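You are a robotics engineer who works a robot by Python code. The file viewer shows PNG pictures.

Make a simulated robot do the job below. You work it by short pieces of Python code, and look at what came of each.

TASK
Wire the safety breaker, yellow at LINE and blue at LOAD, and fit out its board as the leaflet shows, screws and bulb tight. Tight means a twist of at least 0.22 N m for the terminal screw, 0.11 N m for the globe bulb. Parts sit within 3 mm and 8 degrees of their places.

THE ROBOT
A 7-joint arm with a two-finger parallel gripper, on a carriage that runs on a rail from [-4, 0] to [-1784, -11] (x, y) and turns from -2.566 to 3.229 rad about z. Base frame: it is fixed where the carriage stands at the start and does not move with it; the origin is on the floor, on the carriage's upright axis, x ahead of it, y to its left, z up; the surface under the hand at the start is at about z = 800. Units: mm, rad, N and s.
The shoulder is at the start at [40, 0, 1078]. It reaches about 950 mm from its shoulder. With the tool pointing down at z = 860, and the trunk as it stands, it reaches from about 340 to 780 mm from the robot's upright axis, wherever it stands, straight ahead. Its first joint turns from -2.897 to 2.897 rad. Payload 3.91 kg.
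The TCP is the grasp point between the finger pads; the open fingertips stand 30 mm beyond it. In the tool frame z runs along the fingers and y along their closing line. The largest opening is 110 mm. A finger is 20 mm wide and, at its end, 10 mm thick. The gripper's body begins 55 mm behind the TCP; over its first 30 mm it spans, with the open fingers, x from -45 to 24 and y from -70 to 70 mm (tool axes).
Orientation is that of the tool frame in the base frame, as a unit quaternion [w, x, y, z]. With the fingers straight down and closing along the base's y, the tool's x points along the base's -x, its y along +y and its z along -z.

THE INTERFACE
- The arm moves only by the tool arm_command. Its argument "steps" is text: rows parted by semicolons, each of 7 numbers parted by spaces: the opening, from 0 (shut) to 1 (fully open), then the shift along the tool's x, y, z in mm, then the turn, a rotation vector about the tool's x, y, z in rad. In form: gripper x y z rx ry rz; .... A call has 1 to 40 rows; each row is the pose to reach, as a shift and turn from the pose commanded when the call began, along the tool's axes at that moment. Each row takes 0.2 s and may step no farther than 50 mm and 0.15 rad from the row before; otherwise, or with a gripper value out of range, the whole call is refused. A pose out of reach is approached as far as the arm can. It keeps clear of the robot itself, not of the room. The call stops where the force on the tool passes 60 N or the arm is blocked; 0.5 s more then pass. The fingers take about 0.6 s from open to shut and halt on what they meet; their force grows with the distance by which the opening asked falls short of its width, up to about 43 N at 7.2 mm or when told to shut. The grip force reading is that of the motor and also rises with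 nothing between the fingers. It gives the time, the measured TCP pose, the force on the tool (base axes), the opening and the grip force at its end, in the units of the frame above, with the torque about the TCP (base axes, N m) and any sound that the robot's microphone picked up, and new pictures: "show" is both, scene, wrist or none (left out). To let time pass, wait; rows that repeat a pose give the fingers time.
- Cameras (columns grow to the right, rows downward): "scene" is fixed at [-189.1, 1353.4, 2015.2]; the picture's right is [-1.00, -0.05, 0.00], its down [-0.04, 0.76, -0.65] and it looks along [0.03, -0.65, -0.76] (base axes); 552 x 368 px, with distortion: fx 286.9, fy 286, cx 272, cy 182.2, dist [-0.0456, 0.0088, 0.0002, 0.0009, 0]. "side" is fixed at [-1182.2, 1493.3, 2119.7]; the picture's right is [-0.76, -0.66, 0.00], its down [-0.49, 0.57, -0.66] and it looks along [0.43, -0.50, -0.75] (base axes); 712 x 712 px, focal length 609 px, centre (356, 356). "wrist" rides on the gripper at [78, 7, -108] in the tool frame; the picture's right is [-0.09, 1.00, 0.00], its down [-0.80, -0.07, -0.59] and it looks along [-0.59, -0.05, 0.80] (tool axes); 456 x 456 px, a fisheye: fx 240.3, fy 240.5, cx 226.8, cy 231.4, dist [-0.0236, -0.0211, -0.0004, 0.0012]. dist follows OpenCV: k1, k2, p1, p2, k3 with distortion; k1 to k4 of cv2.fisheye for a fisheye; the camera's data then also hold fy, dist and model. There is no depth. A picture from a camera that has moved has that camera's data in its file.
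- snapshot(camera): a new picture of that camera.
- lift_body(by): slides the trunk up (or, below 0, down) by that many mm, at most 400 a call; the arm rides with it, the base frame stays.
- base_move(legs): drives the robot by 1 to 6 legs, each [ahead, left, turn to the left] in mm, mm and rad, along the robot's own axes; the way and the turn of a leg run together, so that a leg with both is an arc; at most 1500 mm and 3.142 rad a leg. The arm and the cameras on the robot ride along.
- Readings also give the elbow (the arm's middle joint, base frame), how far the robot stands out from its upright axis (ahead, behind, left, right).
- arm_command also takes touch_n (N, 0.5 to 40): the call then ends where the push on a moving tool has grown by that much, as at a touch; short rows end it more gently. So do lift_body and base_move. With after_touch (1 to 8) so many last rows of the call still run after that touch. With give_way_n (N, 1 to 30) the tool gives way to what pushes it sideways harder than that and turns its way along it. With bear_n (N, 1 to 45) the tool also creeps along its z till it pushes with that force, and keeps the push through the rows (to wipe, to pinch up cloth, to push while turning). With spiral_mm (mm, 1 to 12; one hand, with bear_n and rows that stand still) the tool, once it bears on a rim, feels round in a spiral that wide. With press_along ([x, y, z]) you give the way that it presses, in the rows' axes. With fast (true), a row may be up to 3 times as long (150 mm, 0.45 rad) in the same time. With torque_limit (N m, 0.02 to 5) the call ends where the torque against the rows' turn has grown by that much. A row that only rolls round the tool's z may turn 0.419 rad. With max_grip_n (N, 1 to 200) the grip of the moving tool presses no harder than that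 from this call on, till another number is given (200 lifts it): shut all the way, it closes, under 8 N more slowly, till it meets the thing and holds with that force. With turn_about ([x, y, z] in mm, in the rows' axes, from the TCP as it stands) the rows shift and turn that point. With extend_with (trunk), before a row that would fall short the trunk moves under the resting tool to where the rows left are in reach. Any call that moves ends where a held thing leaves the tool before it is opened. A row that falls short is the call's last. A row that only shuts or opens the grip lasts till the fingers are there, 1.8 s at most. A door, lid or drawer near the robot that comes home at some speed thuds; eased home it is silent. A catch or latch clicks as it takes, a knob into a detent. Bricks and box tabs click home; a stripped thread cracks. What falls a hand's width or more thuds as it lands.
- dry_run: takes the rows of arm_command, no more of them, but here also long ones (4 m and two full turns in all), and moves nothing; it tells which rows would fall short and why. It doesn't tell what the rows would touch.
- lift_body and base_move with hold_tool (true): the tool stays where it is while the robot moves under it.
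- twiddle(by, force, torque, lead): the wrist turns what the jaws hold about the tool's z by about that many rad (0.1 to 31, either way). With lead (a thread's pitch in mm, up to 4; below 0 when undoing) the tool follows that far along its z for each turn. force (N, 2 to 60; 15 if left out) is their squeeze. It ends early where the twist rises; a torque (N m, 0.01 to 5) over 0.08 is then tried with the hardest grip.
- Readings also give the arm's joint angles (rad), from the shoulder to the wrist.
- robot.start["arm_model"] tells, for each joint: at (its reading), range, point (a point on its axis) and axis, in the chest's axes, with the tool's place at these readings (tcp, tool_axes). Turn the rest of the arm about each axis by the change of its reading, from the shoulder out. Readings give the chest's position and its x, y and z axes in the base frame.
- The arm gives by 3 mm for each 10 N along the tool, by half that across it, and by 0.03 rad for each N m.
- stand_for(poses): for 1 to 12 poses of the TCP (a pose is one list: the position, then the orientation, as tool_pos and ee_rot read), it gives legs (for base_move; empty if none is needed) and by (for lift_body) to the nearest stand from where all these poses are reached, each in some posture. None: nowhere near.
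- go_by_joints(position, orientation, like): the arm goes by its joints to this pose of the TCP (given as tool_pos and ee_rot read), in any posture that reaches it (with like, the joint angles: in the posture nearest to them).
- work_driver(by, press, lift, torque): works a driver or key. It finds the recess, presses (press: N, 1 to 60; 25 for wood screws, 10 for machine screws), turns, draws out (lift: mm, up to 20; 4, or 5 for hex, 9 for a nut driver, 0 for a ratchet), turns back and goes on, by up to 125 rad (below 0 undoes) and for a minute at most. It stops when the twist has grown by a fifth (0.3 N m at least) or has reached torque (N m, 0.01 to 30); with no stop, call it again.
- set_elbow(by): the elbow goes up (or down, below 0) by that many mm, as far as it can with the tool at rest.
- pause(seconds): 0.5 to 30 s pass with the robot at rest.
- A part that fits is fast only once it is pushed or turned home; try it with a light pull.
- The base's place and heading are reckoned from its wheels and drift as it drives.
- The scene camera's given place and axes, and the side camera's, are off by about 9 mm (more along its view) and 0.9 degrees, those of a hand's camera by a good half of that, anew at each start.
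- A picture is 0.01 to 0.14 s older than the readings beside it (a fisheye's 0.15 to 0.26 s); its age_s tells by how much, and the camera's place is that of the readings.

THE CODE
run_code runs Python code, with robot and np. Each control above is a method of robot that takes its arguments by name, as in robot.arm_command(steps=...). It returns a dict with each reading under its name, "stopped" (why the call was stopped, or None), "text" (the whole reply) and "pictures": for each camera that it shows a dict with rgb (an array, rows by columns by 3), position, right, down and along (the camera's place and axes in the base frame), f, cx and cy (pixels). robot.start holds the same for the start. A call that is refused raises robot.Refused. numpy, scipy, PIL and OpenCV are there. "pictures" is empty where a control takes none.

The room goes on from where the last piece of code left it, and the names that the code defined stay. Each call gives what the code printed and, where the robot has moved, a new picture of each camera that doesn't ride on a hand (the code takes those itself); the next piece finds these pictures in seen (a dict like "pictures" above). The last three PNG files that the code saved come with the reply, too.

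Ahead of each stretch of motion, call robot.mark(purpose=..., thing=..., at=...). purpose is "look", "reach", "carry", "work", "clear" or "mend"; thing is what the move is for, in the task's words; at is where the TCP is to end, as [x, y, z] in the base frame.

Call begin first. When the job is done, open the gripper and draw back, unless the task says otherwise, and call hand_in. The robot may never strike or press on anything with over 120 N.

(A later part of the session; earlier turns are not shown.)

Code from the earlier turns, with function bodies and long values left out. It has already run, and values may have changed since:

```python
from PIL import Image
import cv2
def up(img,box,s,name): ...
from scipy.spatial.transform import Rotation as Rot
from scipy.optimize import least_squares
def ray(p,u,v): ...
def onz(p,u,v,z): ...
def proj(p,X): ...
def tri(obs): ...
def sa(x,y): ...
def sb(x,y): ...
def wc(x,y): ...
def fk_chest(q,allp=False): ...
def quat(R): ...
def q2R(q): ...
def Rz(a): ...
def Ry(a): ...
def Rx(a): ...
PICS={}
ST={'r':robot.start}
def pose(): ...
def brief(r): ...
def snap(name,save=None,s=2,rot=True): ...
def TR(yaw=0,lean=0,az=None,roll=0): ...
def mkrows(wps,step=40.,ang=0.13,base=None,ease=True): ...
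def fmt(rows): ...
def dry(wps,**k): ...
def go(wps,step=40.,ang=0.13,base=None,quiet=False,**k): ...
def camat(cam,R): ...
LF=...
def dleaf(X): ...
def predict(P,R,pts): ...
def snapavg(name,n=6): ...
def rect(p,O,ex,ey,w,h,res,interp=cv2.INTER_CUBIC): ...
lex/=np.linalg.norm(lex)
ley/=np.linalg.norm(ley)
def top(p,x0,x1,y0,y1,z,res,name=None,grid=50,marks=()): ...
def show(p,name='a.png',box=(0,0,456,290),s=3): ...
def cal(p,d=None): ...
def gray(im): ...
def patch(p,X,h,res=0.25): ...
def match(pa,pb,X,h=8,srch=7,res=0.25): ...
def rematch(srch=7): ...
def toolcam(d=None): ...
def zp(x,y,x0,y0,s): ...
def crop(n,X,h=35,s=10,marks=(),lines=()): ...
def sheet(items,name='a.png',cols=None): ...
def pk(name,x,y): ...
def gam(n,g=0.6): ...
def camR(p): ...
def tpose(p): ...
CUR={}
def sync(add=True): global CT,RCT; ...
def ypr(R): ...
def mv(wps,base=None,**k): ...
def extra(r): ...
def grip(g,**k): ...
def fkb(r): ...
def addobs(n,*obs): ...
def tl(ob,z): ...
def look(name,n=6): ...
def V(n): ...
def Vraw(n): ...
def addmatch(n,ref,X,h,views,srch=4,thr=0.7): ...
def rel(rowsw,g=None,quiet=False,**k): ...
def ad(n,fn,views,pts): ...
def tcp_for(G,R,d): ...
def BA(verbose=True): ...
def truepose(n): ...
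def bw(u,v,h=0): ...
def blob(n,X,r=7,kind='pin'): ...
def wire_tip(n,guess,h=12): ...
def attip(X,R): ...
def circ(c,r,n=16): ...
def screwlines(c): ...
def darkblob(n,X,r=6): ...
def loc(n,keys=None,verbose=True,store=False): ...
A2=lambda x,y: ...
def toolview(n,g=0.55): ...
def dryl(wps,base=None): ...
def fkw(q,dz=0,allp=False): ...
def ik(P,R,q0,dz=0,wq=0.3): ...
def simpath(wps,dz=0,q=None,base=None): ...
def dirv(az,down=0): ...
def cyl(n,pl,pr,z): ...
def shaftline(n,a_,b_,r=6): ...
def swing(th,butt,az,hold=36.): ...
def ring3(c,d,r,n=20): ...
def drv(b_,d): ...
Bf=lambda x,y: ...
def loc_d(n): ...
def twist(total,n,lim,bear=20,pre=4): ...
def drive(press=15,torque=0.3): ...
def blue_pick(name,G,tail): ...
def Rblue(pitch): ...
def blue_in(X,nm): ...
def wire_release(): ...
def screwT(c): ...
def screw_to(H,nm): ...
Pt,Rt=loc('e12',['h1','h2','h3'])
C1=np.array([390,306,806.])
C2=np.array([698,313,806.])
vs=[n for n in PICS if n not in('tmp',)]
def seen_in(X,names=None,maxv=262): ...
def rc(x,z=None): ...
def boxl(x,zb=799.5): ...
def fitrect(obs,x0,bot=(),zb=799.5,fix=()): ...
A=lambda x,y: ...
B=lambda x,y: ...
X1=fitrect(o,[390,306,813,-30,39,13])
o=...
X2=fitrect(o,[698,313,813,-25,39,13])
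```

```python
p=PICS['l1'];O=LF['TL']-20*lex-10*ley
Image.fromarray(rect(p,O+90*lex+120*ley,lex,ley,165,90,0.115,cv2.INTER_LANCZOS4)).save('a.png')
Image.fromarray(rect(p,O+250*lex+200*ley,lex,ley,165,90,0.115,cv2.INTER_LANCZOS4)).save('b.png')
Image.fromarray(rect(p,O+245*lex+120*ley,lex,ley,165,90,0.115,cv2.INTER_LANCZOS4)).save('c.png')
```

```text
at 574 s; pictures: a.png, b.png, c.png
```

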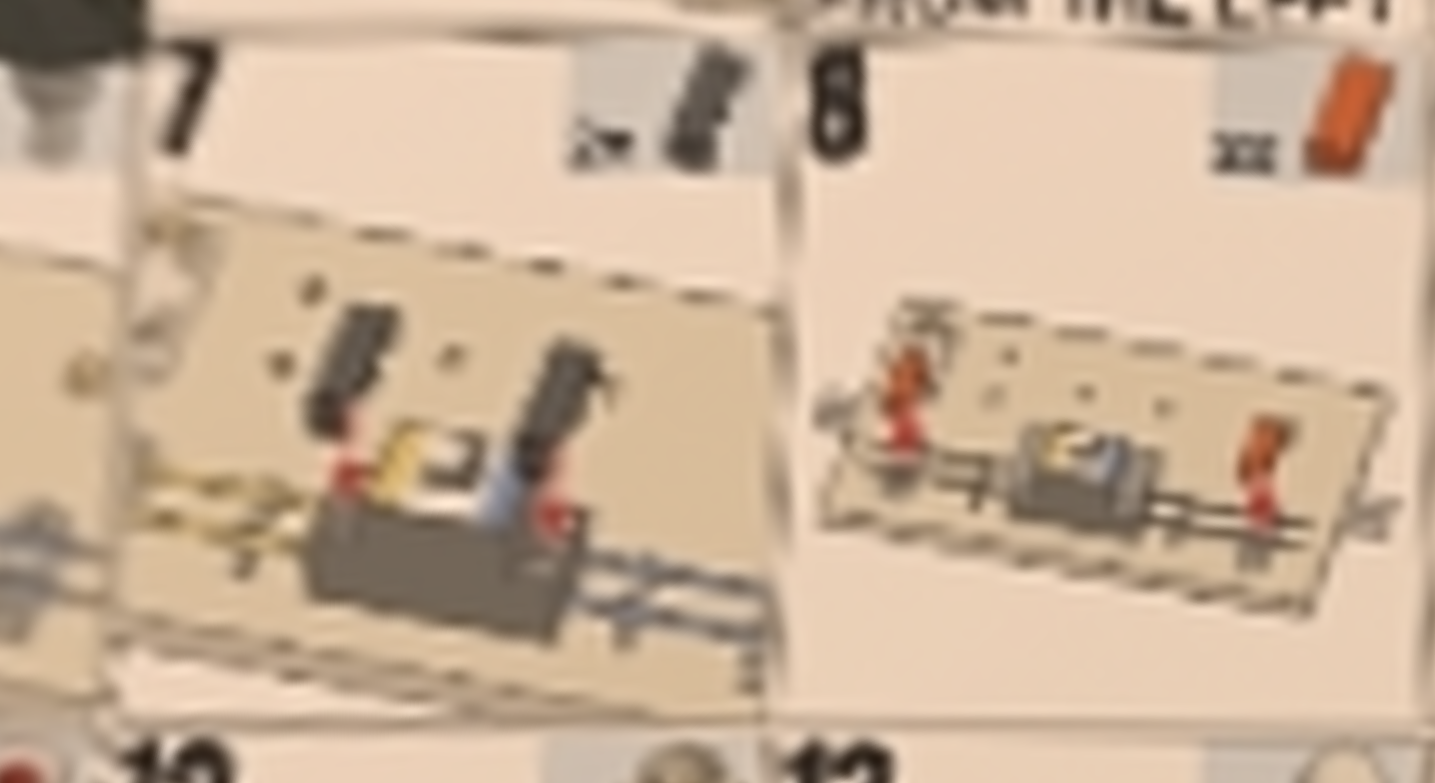

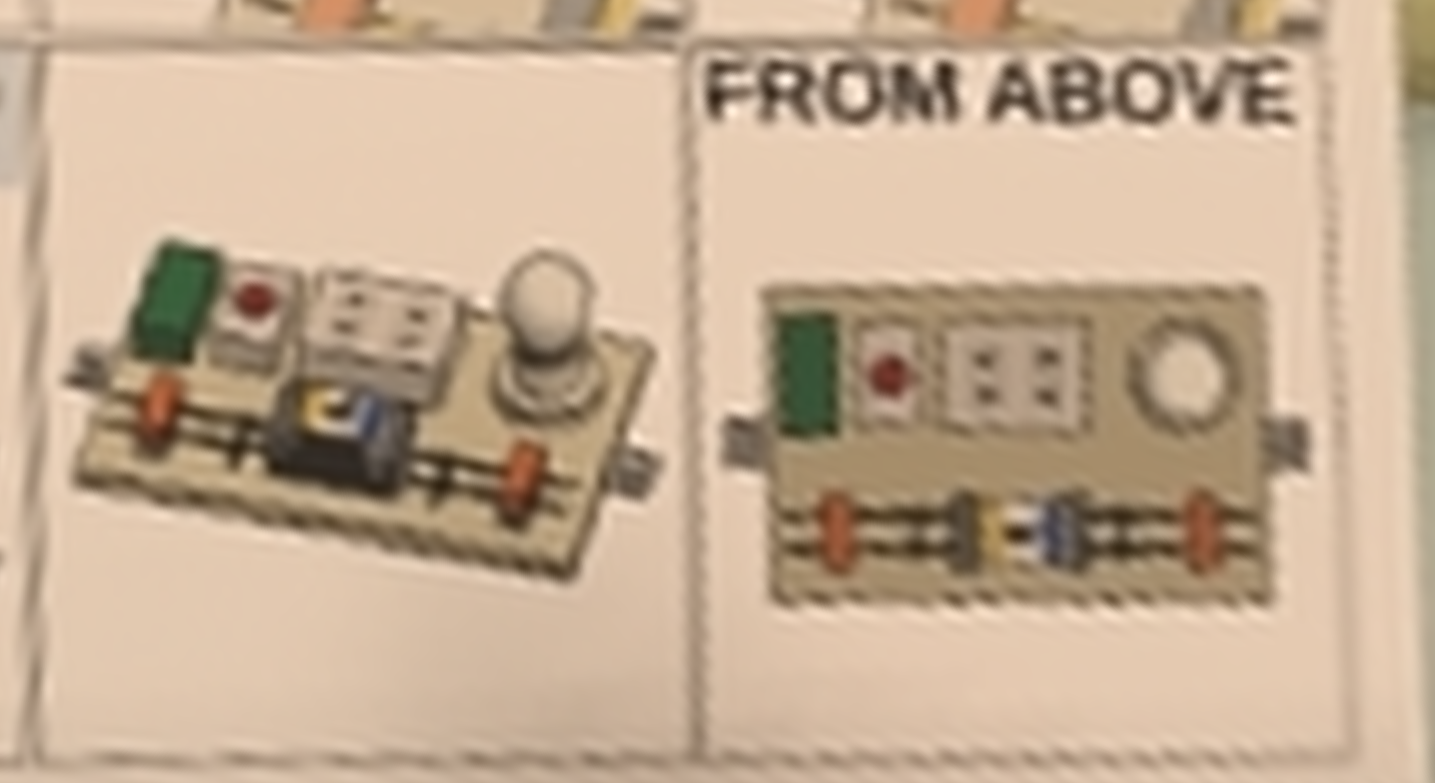

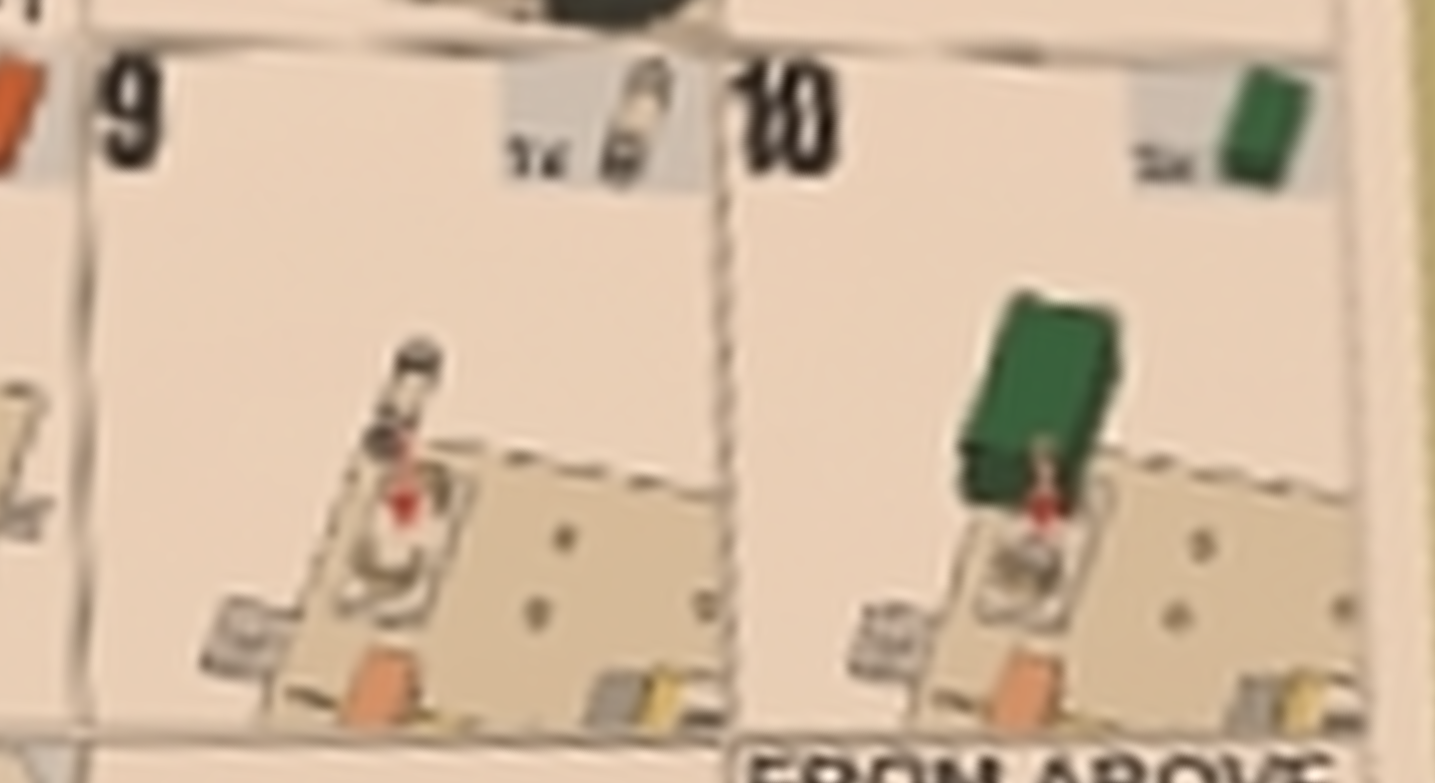

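```python
print(ST['r']['text'])
def gpose(X,yaw,lean=0,az=None,off=(0,0,21)):
    R=TR(yaw,lean,az);return np.array(X[:3],float)-R@np.array(off,float),R
CH={'R':np.array(ST['r']['chest axes']).T,'p':np.array(ST['r']['chest position'])}
Tc,Rc=gpose(X1,X1[3]+270,off=(-3.5,0,21));print(Tc)
P,R=CUR['p']
wps=[(P+[0,0,40],R,0.42,20),([440,262,925],TR(205,4,2),0.44),(Tc+[0,0,105],Rc,0.44)]
q=simpath(wps)
CV={'LINE':np.array([407.5,621.6,842.0]),'LOAD':np.array([407.8,564.55,842.0])}
Tp,Rp=gpose(CV['LINE'],270.5,off=(-3.5,0,21));Tc2,Rc2=gpose(X2,X2[3]+270,off=(3.5,0,21));Tp2,Rp2=gpose(CV['LOAD'],270.5,off=(3.5,0,21))
q=simpath([(Tc,Rc),(Tc+[0,0,60],Rc),(Tp+[0,0,40],Rp),(Tp,Rp),(Tp+[0,0,40],Rp),(Tc2+[0,0,50],Rc2),(Tc2,Rc2),(Tp2+[0,0,40],Rp2),(Tp2,Rp2)],dz=-95,q=q,base=(Tc+[0,0,10],Rc))
```

```text
clock: 574.0
tool_pos: [484.0, 212.5, 832.8]
ee_rot: [-0.001, 0.997, 0.018, 0.074]
wrist_force: [-0.7, 0.6, -0.3]
mean force: [-0.19, 0.46, -0.18]
torque: [0.0, -0.01, -0.04]
gripper_width: 44.1
finger_force: 0.0
joint angles: [0.15, 0.86, -0.349, 1.963, -2.377, -0.288, -0.293]
elbow: [274.3, 219.9, 1351.4]
trunk travel left (down, up): [-575.0, 15.0]
robot x, y, heading: [3.6, 1.1, 0.837]
stands out: [541.0, 1427.0, 1555.0, 291.0]
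chest position: [-0.3, 0.1, 1130.6]
chest axes: [[0.6675, 0.7446, 0.0], [-0.7446, 0.6675, 0.0], [0.0, 0.0, 1.0]]
[393.21 310.51 834.72]
[486.27 213.59 874.05] q [ 0.09  0.79 -0.43  1.98 -2.43 -0.37 -0.24] err 0.0 elbow [ 251.  219. 1375.] wrist [ 456.  213. 1077.]
[440. 262. 925.] q [-0.06  0.66 -0.46  2.01 -2.63 -0.52 -0.34] err 0.0 elbow [ 200.  223. 1410.] wrist [ 426.  261. 1130.]
[393.21 310.51 939.72] q [-0.1   0.6  -0.35  2.01 -2.79 -0.59 -0.63] err 0.0 elbow [ 182.  219. 1424.] wrist [ 393.  311. 1145.]
[393.21 310.51 834.72] q [-0.09  0.62 -0.33  2.01 -2.78 -0.57 -0.64] err 0.0 elbow [ 187.  223. 1324.] wrist [ 393.  311. 1040.]
[393.21 310.51 894.72] q [-0.13  0.5  -0.39  1.99 -2.85 -0.7  -0.58] err 0.0 elbow [ 159.  199. 1352.] wrist [ 393.  311. 1100.]
[407.47 625.1  903.  ] q [-0.28  1.09 -0.3   0.81 -2.86 -1.27 -0.69] err 0.0 elbow [ 192.  343. 1178.] wrist [ 408.  625. 1108.]
[407.47 625.1  863.  ] q [-0.28  1.14 -0.29  0.83 -2.86 -1.21 -0.7 ] err 0.0 elbow [ 194.  348. 1163.] wrist [ 408.  625. 1068.]
[407.47 625.1  903.  ] q [-0.28  1.09 -0.3   0.81 -2.86 -1.27 -0.69] err 0.0 elbow [ 192.  343. 1178.] wrist [ 408.  625. 1108.]
[700.22 307.34 884.47] q [ 0.34  1.24 -0.4   0.58 -2.76 -1.37 -0.72] err 0.0 elbow [ 359.  194. 1128.] wrist [ 700.  307. 1089.]
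[700.22 307.34 834.47] q [ 0.34  1.29 -0.39  0.61 -2.75 -1.29 -0.73] err 0.0 elbow [ 362.  197. 1107.] wrist [ 700.  307. 1039.]
[407.83 561.05 903.  ] q [-0.28  0.91 -0.32  1.17 -2.86 -1.1  -0.79] err 0.0 elbow [ 178.  314. 1240.] wrist [ 408.  561. 1108.]
[407.83 561.05 863.  ] q [-0.27  0.96 -0.3   1.19 -2.85 -1.03 -0.8 ] err 0.0 elbow [ 184.  323. 1223.] wrist [ 408.  561. 1068.]
at 574 s; pictures: none, as the robot has not moved
```

```python
P,R=CUR['p']
wps=[(P+[0,0,42],R,0.42,21),([440,262,925],TR(205,4,2),0.44),(Tc+[0,0,112],Rc,0.44)]
rows,_=mkrows(wps,base=CUR['p']);print(robot.dry_run(steps=fmt(rows))['text'])
robot.mark(purpose='reach',thing='terminal cover',at=Tc.tolist())
mv(wps)
def trunk(by,**k):
    global CH
    r=robot.lift_body(by=by,**k);ST['r']=r;extra(r);sync();print('t',r['clock'],CUR['p'][0],ypr(CUR['p'][1]),'travel',r['trunk travel left (down, up)'],'chest z',r['chest position'][2],'J',r['joint angles'])
    CH={'R':np.array(r['chest axes']).T,'p':np.array(r['chest position'])};return r
trunk(-95)
p=look('c1');Pt,Rt=loc('c1',['ear','cNR','LOAD','LAMP','cFR']);print(Pt-Tc)
sheet([(gam('c1',.6),X1[:3],dict(h=60,s=6,lines=boxl(X1)))],'a.png');show(V('c1'),'b.png')
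```

```text
every row is in reach
t 576.7 P [393.68 310.78 946.53] err [ 0.47  0.26 -0.2 ] rot err [1.01 5.7  0.8 ] ypr [-123.88    0.33  169.96] F [0.2, -0.1, 0.0] T [0.0, -0.04, 0.03] w 48.3 gf 0.1
t 578.4 [393.3  310.53 852.29] [-123.88    0.33  163.97] travel [-480.0, 110.0] chest z 1035.6 J [-0.302, 0.648, -0.611, 2.004, -2.548, -0.677, -0.831]
c1 loc {'cNR': [-0.0, -0.0]} true [393.23 310.6  852.12] minus reading [-0.03  0.17  0.11] [-123.9     0.34  164.94]
[ 0.02  0.09 17.4 ]
at 579 s; pictures: scene, side, a.png, b.png
```

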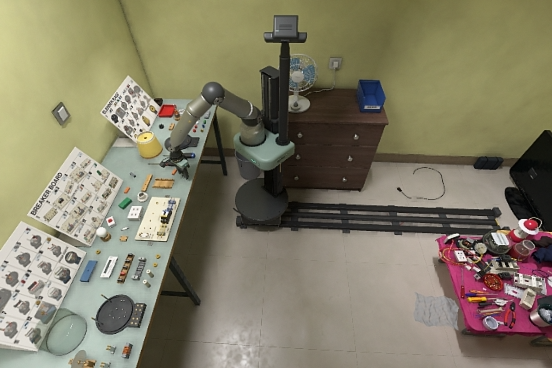

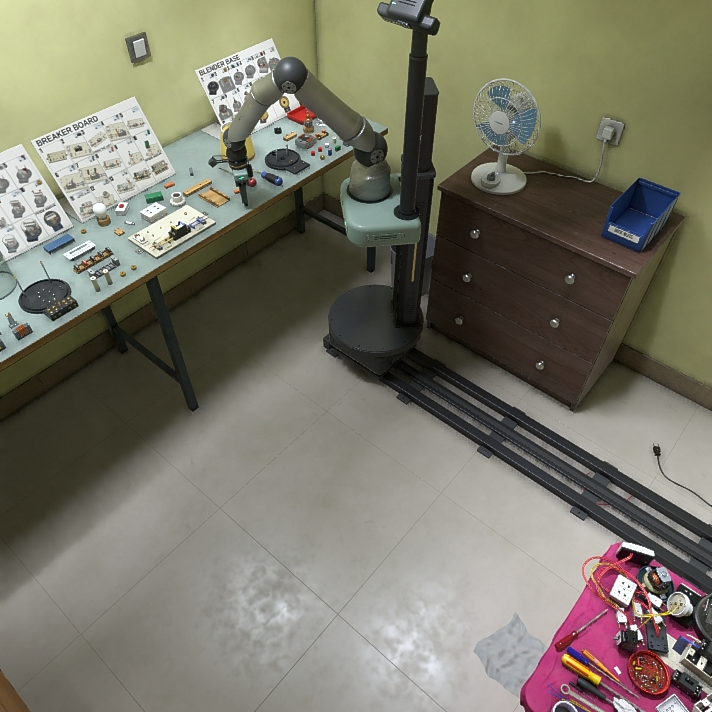

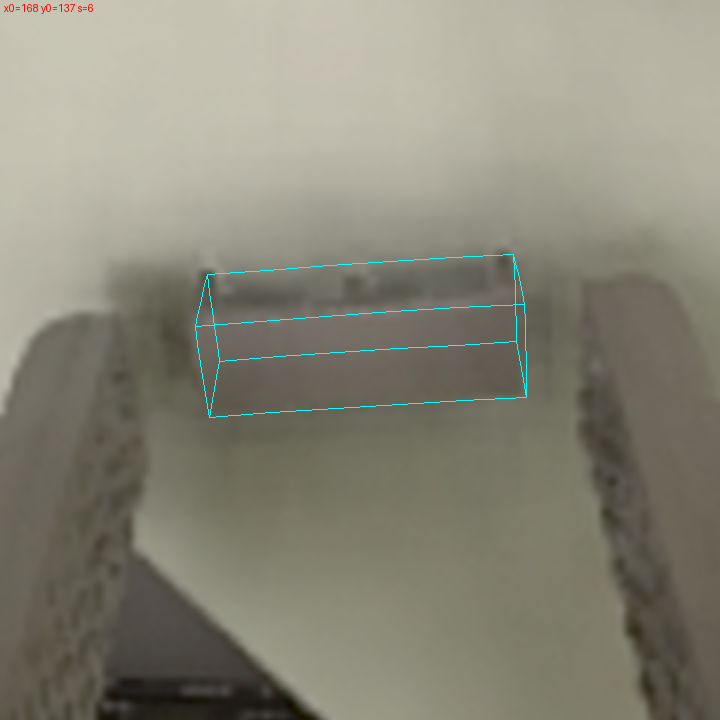

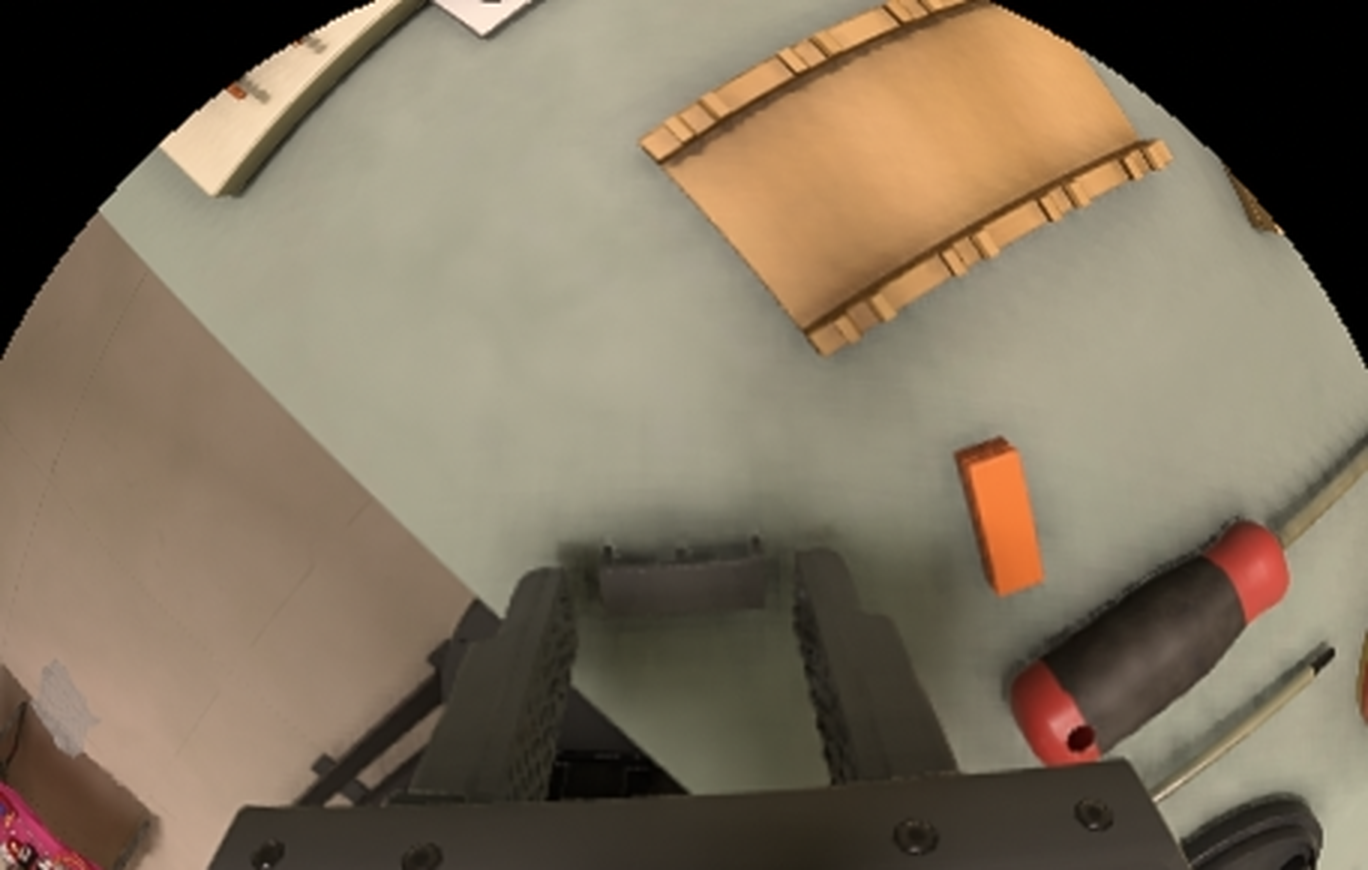

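```python
mv([(Tc+[0,0,6],Rc),(Tc,Rc,None,6)])
grip(0.28)
p=look('c2');Pt,Rt=loc('c2',['cNR'])
def inhand(X,tp_):
    """object frame (top centre, yaw) in tool coordinates"""
    Pt,Rt=tp_;return Rt.T@(np.array(X[:3])-Pt),Rt.T@Rz(np.radians(X[3]))
def boxT(o,Ro,L,W,Hh):
    t=[o+Ro@[i*L/2,j*W/2,0] for i,j in((1,1),(1,-1),(-1,-1),(-1,1))];b=[x-Ro[:,2]*Hh for x in t]
    return [t+[t[0]],b+[b[0]]]+[[t[i],b[i]] for i in range(4)]
OT,ORt=inhand(X1,(Pt,Rt));print(OT,ORt)
sheet([(toolview('c2',.5),OT,dict(h=45,s=8)),(toolview('c2',.5),OT,dict(h=45,s=8,lines=boxT(OT,ORt,38.2,12.3,14)))],'a.png')
```

```text
t 579.6 P [393.3  310.28 835.  ] err [ 0.09 -0.24  0.28] rot err [ 0.89 -1.29  0.33] ypr [-123.91    0.09   34.52] F [0.5, 0.1, -0.4] T [0.01, 0.01, 0.0] w 48.3 gf 0.0
t 580.4 P [393.32 310.28 835.08] ypr [-123.9     0.1    33.63] F [-0.7, -0.2, 0.2] T [0.02, -0.03, -0.01] w 37.9 gf 42.8
  > mean force: [0.07, 0.03, 0.0]
c2 loc {} true [393.32 310.29 835.17] minus reading [ 0. -0.  0.] [-123.89    0.1    35.96]
[-3.41 -0.22 21.44] [[-0.  1.  0.]
 [ 1.  0.  0.]
 [ 0.  0. -1.]]
at 581 s; pictures: scene, side, a.png
```

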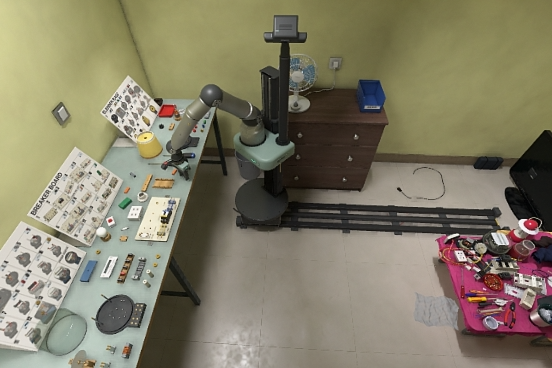

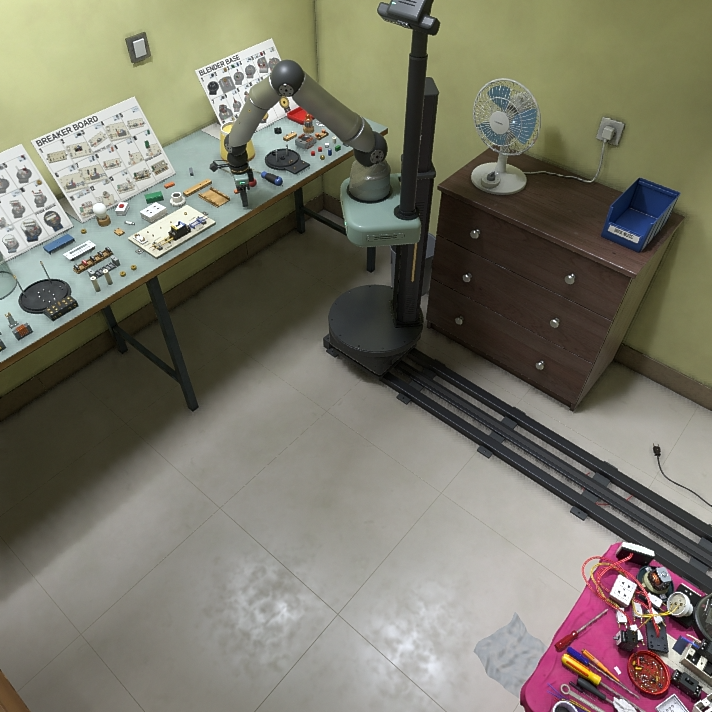

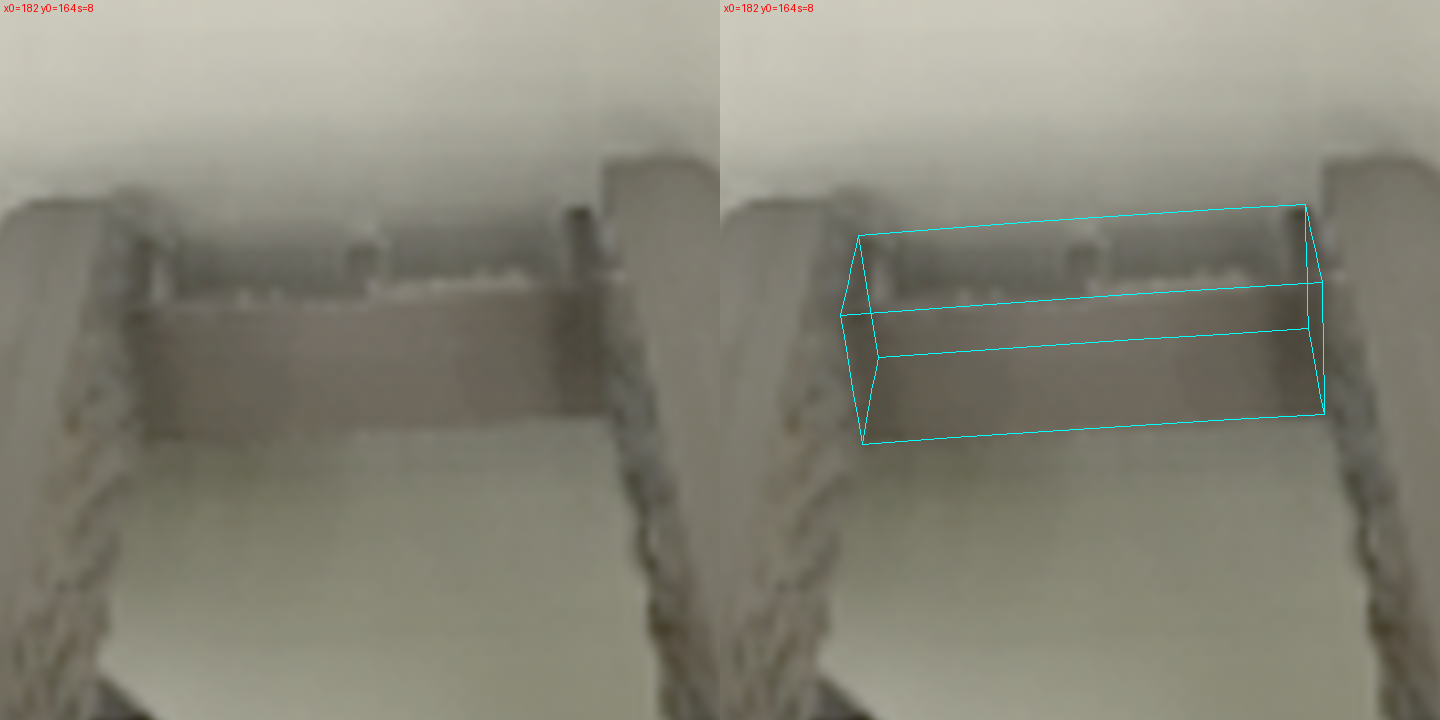

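```python
OT=np.array([-3.5,0,21.4]);ORt=np.array([[0,1,0],[1,0,0],[0,0,-1.]])
def put(X,yaw):
    """TCP pose that brings the held thing's top centre to X with its long axis at yaw"""
    R=Rz(np.radians(yaw))@ORt.T;return np.array(X,float)-R@OT,R
def held(tp_):
    Pt,Rt=tp_;Ro=Rt@ORt;return Pt+Rt@OT,Ro
def heldrep(tp_,X,yaw):
    o,Ro=held(tp_);print('held - goal',o-X,'rot deg',np.degrees(Rot.from_matrix(Ro@Rz(np.radians(yaw)).T).as_rotvec()));return o,Ro
G=CV['LINE'];Tp,Rp=put(G,0.55);print(Tp,ypr(Rp))
P,R=CUR['p']
wps=[(P+[0,2,35],R,None,30),([398,470,915],Rz(np.radians(20))@R),(Tp+[0,-8,50],Rp),(Tp+[0,2,34],Rp),(Tp+[0,0,10.5],Rp,None,9)]
rows,_=mkrows(wps,base=CUR['p']);print(robot.dry_run(steps=fmt(rows))['text'])
robot.mark(purpose='carry',thing='terminal cover',at=Tp.tolist())
mv(wps)
LK2=['s2','l1','l2','LINE','cNL','cFL']
p=look('c3');tp_=loc('c3',LK2);o,Ro=heldrep(tp_,G,0.55);print(ST['r']['joint angles'])
BRK=[407.65,593.1,834.6,90.55,68.8,34]
sheet([(gam('c3',.5),G,dict(h=45,s=8)),(gam('c3',.5),G,dict(h=45,s=8,lines=boxT(o,Ro,39,12.3,14)+boxl(BRK,811.5)))],'a.png');show(V('c3'),'b.png')
```

```text
[407.47 625.1  863.4 ] [-89.45   0.     0.  ]
every row is in reach
t 584.4 P [407.42 625.51 872.7 ] err [-0.05  0.41 -1.2 ] rot err [-2.36  2.38 -1.03] ypr [ -89.51    0.19 -135.35] F [0.5, 0.3, -0.6] T [0.0, 0.01, -0.02] w 37.9 gf 42.2
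c3 loc {'s2': [-0.0, 0.0], 'l1': [-0.1, 0.1], 'l2': [-0.1, -0.2], 'LINE': [-0.1, 1.1], 'cNL': [0.1, -1.3], 'cFL': [0.1, 0.0]} true [407.96 625.66 873.37] minus reading [0.24 0.29 0.55] [ -89.56    0.18 -127.25]
held - goal [0.44 0.51 9.98] rot deg [-0.15  0.11 -0.11]
[-0.407, 1.19, -0.674, 0.822, -2.496, -1.292, -0.827]
at 585 s; pictures: scene, side, a.png, b.png
```

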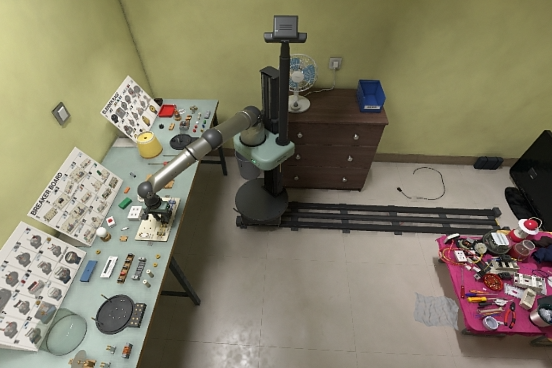

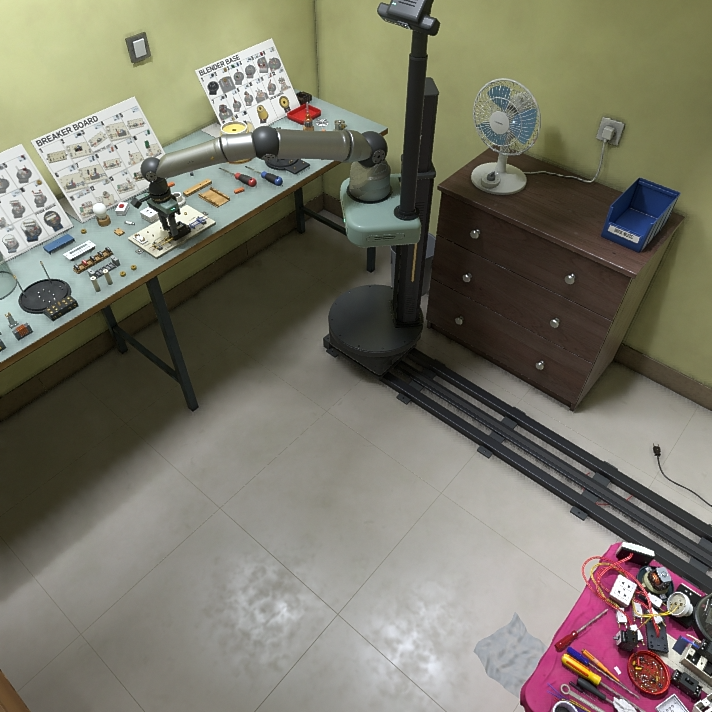

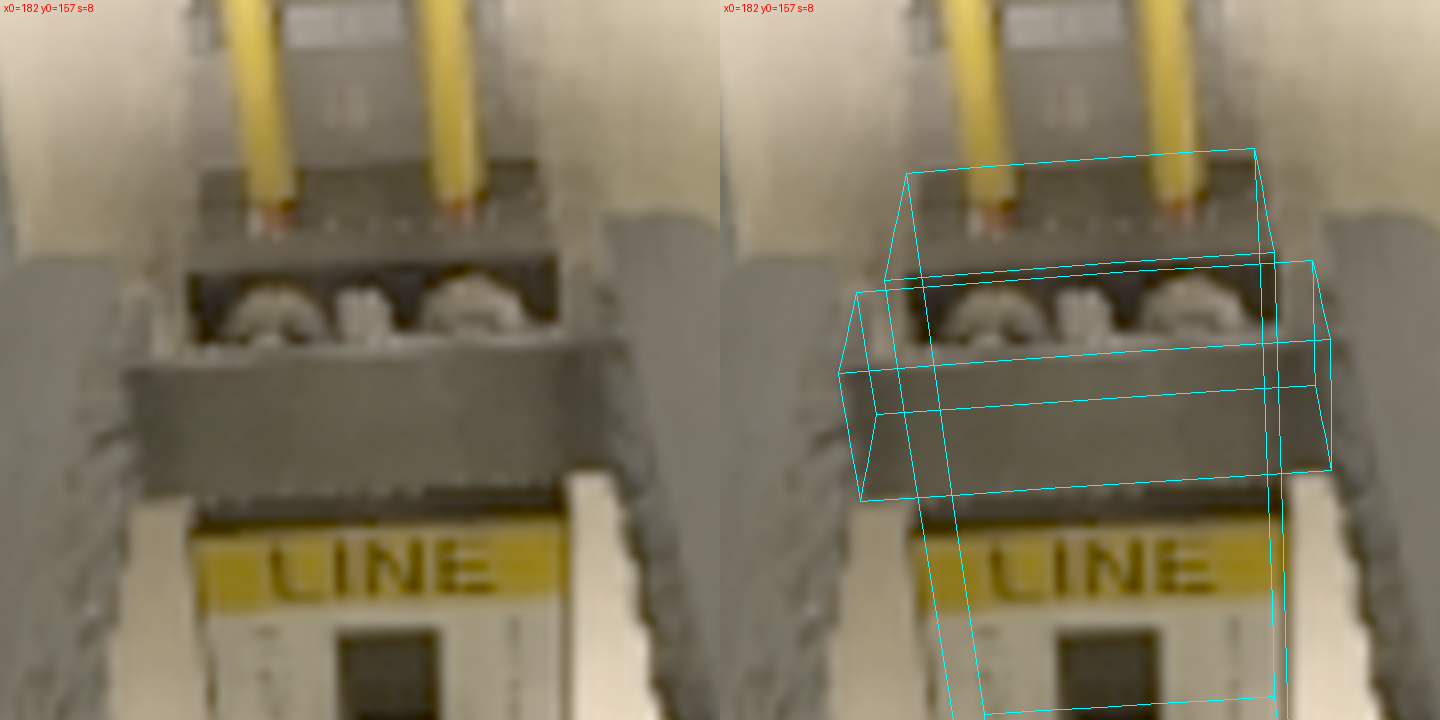

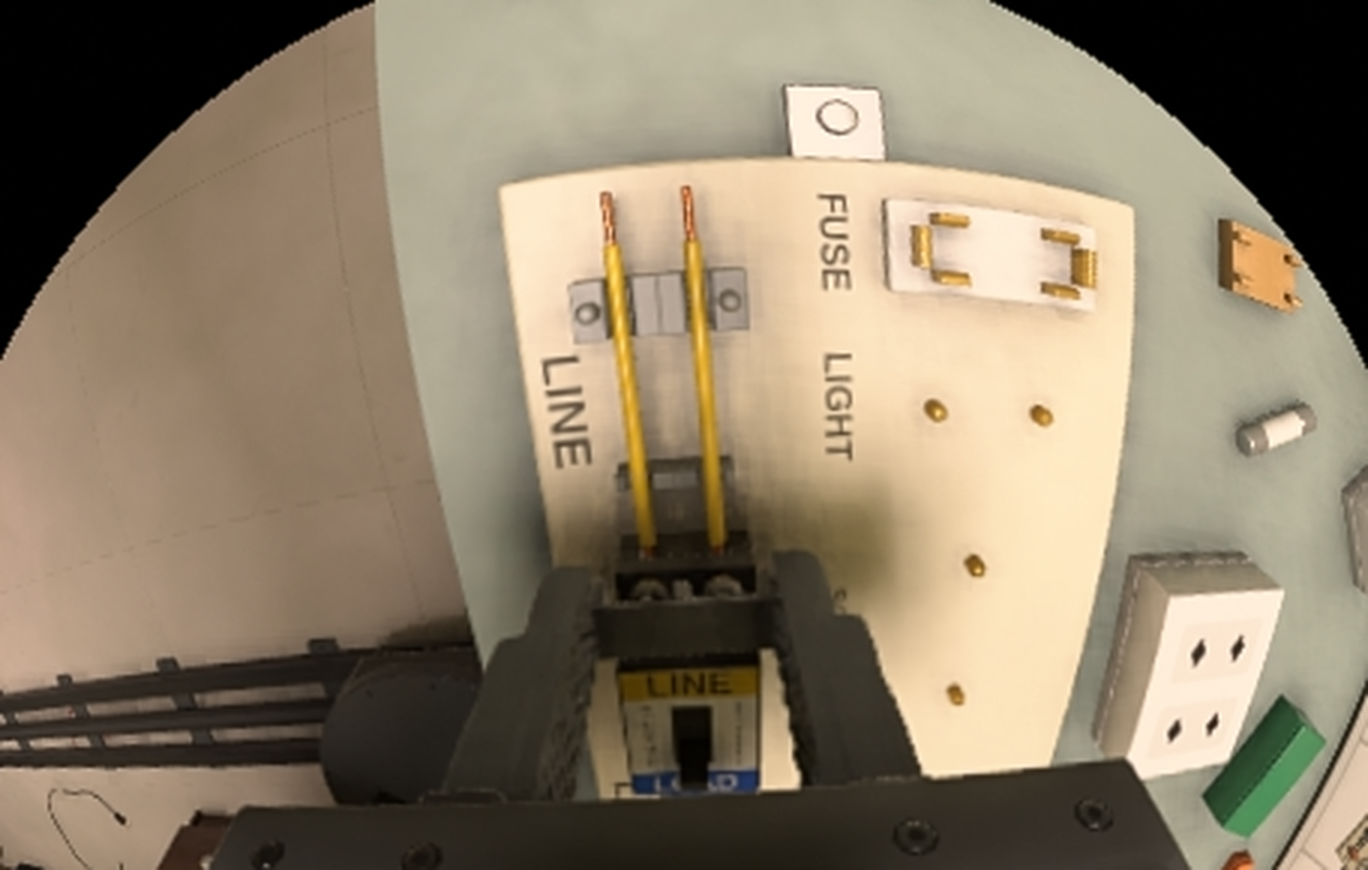

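```python
A=lambda x,y:pk('a.png',x,y)
for nm,(l,r_,z) in dict(shoulder=((185,274),(559,255),834.6),shoulder2=((190,340),(560,320),834.6),bottom=((200,174),(538,159),811.5),heads=((276,315),(472,305),837.5),body=((194,538),(569,520),848),bodyb=((205,680),(572,680),848),wires=((272,212),(457,207),822.1)).items():
    a_,b_=onz(*A(*l),z),onz(*A(*r_),z);print(nm,a_,b_,'mid',(a_+b_)/2,'w',np.linalg.norm(a_-b_))
print('rib',onz(*A(364,296),o[2]-9),'cover top',onz(*A(125,369),o[2]),onz(*A(140,500),o[2]),onz(*A(612,470),o[2]),o)
sheet([(gam('c3',.5),[406.7,688,824],dict(h=36,s=10)),(gam('c3',.8),[487,703,820],dict(h=45,s=8))],'b.png')
```

```text
shoulder [392.22 627.81 834.6 ] [424.74 627.41 834.6 ] mid [408.48 627.61 834.6 ] w 32.525977728647035
shoulder2 [391.87 621.22 834.6 ] [424.69 620.98 834.6 ] mid [408.28 621.1  834.6 ] w 32.814256717956894
bottom [391.6  627.18 811.5 ] [424.6  626.49 811.5 ] mid [408.1  626.84 811.5 ] w 33.00571628809196
heads [400.03 624.67 837.5 ] [416.93 624.48 837.5 ] mid [408.48 624.58 837.5 ] w 16.90180797562005
body [391.83 609.08 848.  ] [424.17 608.74 848.  ] mid [408.   608.91 848.  ] w 32.345159825858346
bodyb [390.86 593.35 848.  ] [424.29 591.05 848.  ] mid [407.57 592.2  848.  ] w 33.51298581711273
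wires [399.21 627.39 822.1 ] [416.31 626.7  822.1 ] mid [407.76 627.04 822.1 ] w 17.109266669802775
rib [407.97 628.82 842.98] cover top [388.96 628.44 851.98] [388.46 615.94 851.98] [427.49 616.21 851.98] [407.94 622.11 851.98]
at 585 s; pictures: b.png
```

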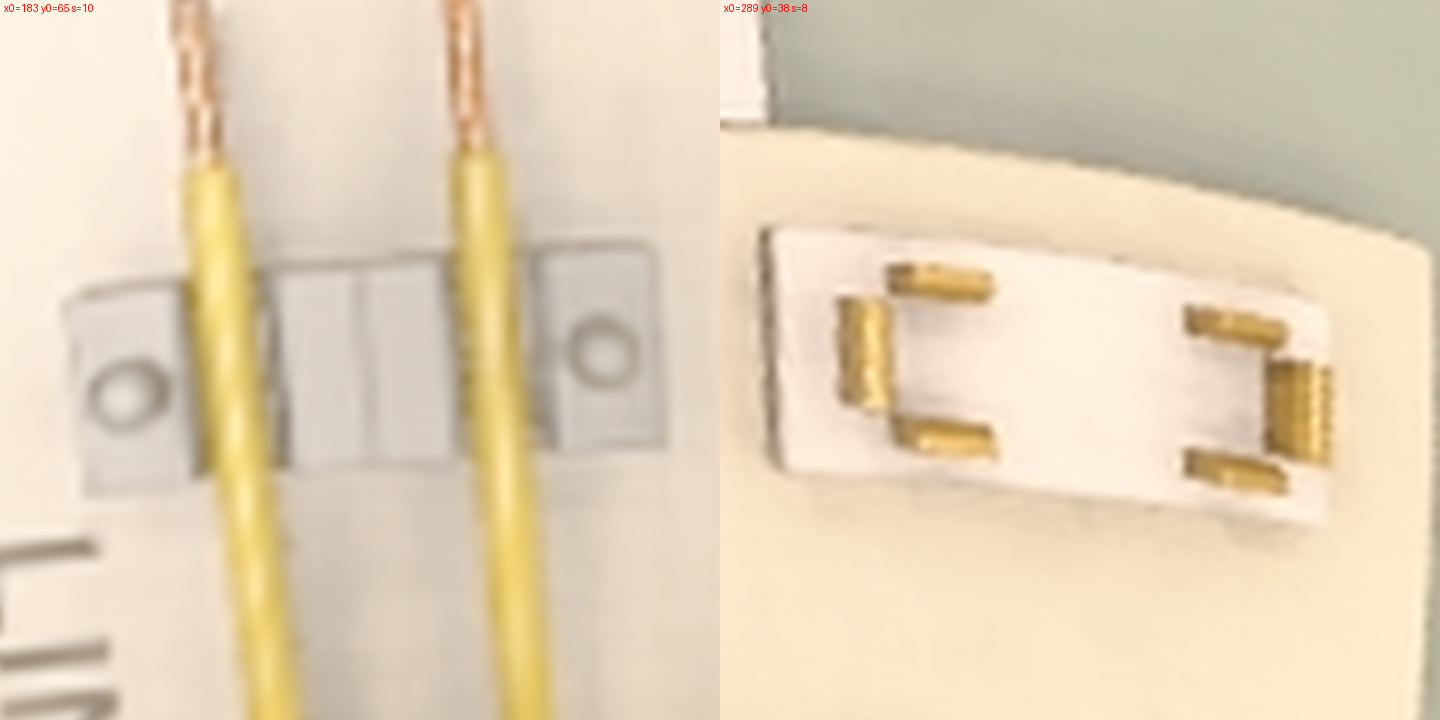

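```python
G=np.array([408.15,621.6,842.0]);Tp,Rp=put(G,0.55)
Pt,Rt=CUR['p'];Tp=G-Rt@OT
r=mv([(Tp+[0,0,8],Rt),(Tp+[0,0,-3],Rt,None,1.5)],touch_n=3)
p=look('c4');tp_=loc('c4',['s2','l1','l2','cFL']);o,Ro=heldrep(tp_,G,0.55);print(ST['r']['text'].split('\n')[3:6])
sheet([(gam('c4',.5),G,dict(h=45,s=8)),(gam('c4',.5),G,dict(h=45,s=8,lines=boxT(o,Ro,39,12.3,14)))],'a.png')
```

```text
t 587.0 P [408.06 625.36 864.94] err [-0.11  0.2   4.55] rot err [ 0.81 -2.32  1.46] ypr [-89.47   0.1  -77.76] F [-0.4, 0.2, 0.5] T [0.02, 0.0, 0.01] w 37.9 gf 42.2
  STOP: stopped in row 8: the force on the tool changed by as much as was asked; the commanded pose now lies on the row's line, as far along as the tool got
  > heard: snap
  > stopped in row 8: the force on the tool changed by as much as was asked; the commanded pose now lies on the row's line, as far along as the tool got
c4 loc {'s2': [-0.1, 0.0], 'l1': [-0.1, 0.1], 'l2': [-0.1, -0.3], 'cFL': [0.2, 0.1]} true [407.63 624.9  865.03] minus reading [-0.43 -0.45  0.08] [-89.5    0.11 -78.23]
held - goal [-0.49 -0.24  1.63] rot deg [-0.1  -0.02 -0.05]
['wrist_force: [-0.4, -0.5, -0.5]', 'mean force: [0.08, 0.25, -0.08]', 'torque: [0.04, 0.01, -0.01]']
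at 588 s; pictures: scene, side, a.png
```

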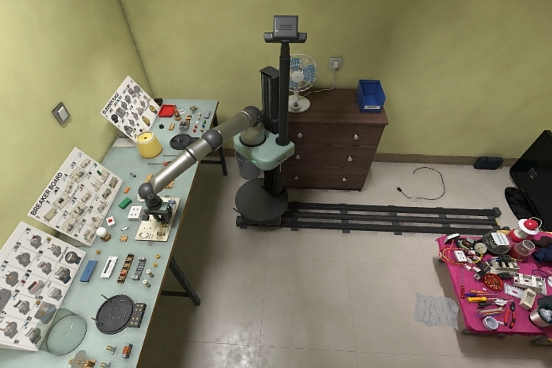

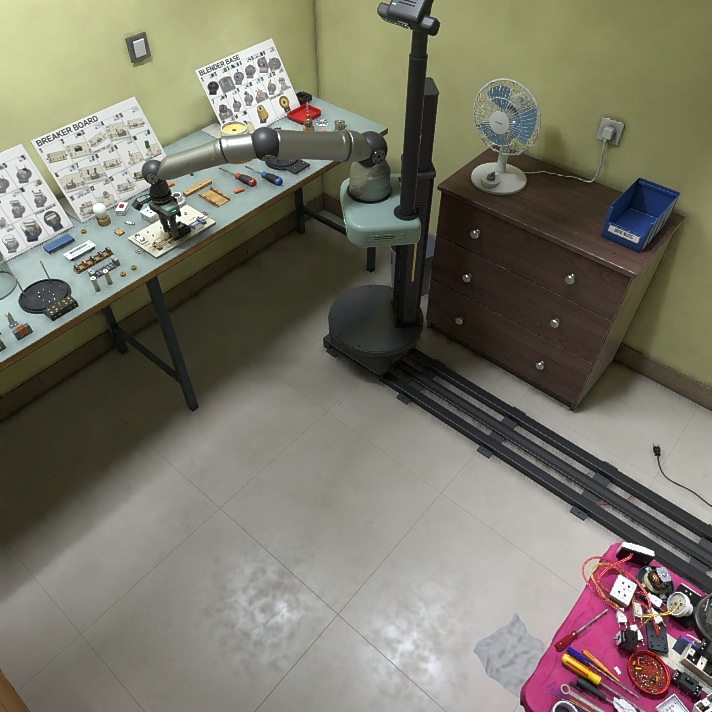

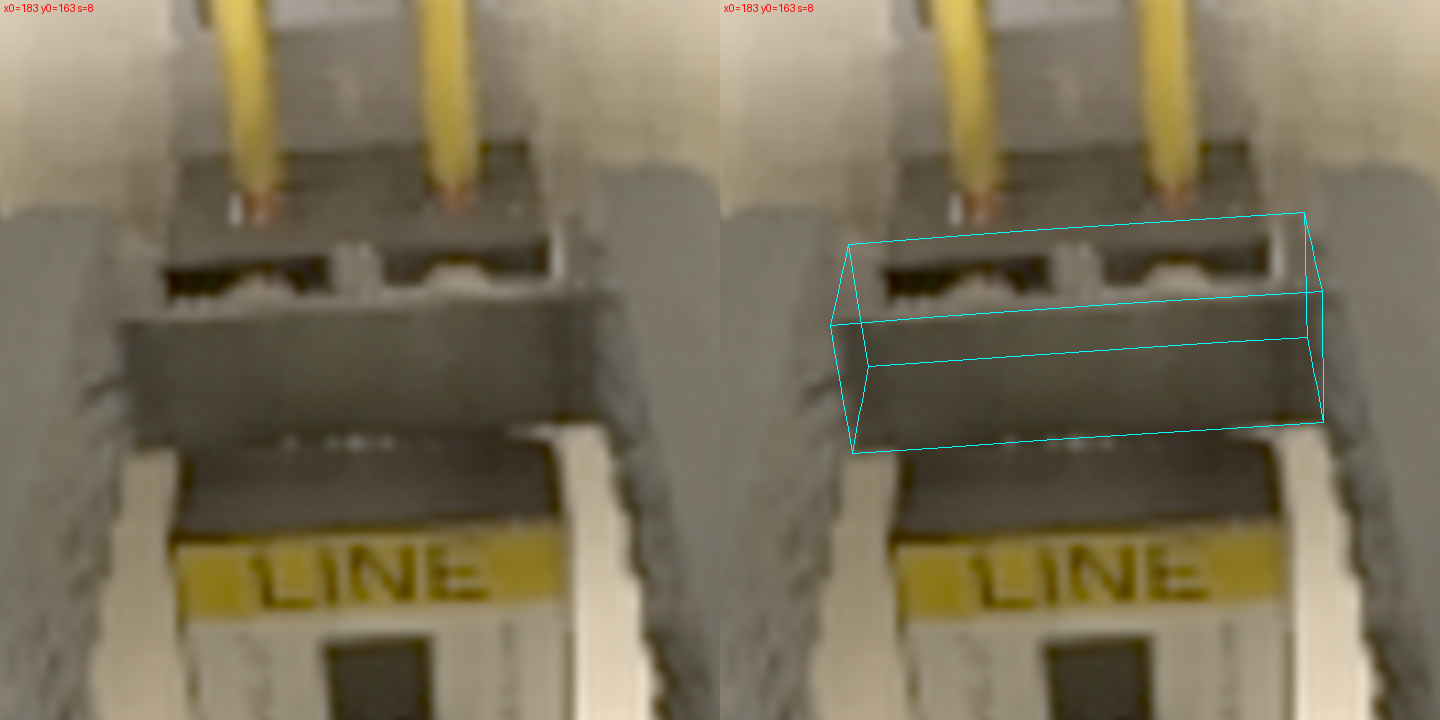

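```python
f3=lambda n,x,y:(V(n),*zp(x,y,0,0,3))
print('BR',tri([f3('v4',399,547),f3('e1',877,340),f3('d15',874,333),f3('e3',93,222)][:3]))
print('BR on table',onz(*f3('v4',399,547),801))
for n,u in(('e3',(97,300)),('e3',(108,400)),('e3',(130,490)),('e3',(165,570)),('v4',(440,690)),('v4',(480,790))):print(n,onz(*f3(n,*u),801))
sd=seen['side'];sc_=seen['scene']
print(proj(sd,CUR['p'][0]),proj(sc_,CUR['p'][0]))
a_=Image.fromarray(sd['rgb'][150:240,125:215]).resize((720,720),Image.LANCZOS);b_=Image.fromarray(sc_['rgb'][170:240,120:190]).resize((720,720),Image.LANCZOS)
im=Image.new('RGB',(1440,720));im.paste(a_,(0,0));im.paste(b_,(720,0));im.save('a.png')
print({k:v for k,v in robot.start.items() if k not in('pictures','arm_model','text')}.keys())
```

```text
BR (array([741.52, 354.22, 804.55]), [[0.1, -1.0], [-0.4, -0.7], [0.0, 0.5]])
BR on table [743.52 356.49 801.  ]
e3 [746.18 428.52 801.  ]
e3 [751.92 494.75 801.  ]
e3 [752.9  555.95 801.  ]
e3 [744.69 613.96 801.  ]
v4 [743.64 401.88 801.  ]
v4 [741.38 441.35 801.  ]
[169.45 223.09] [155.47 218.89]
dict_keys(['stopped', 'clock', 'tool_pos', 'ee_rot', 'wrist_force', 'torque', 'gripper_width', 'finger_force', 'joint angles', 'elbow', 'trunk travel left (down, up)', 'robot x, y, heading', 'stands out', 'chest position', 'chest axes'])
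at 588 s; pictures: a.png
```

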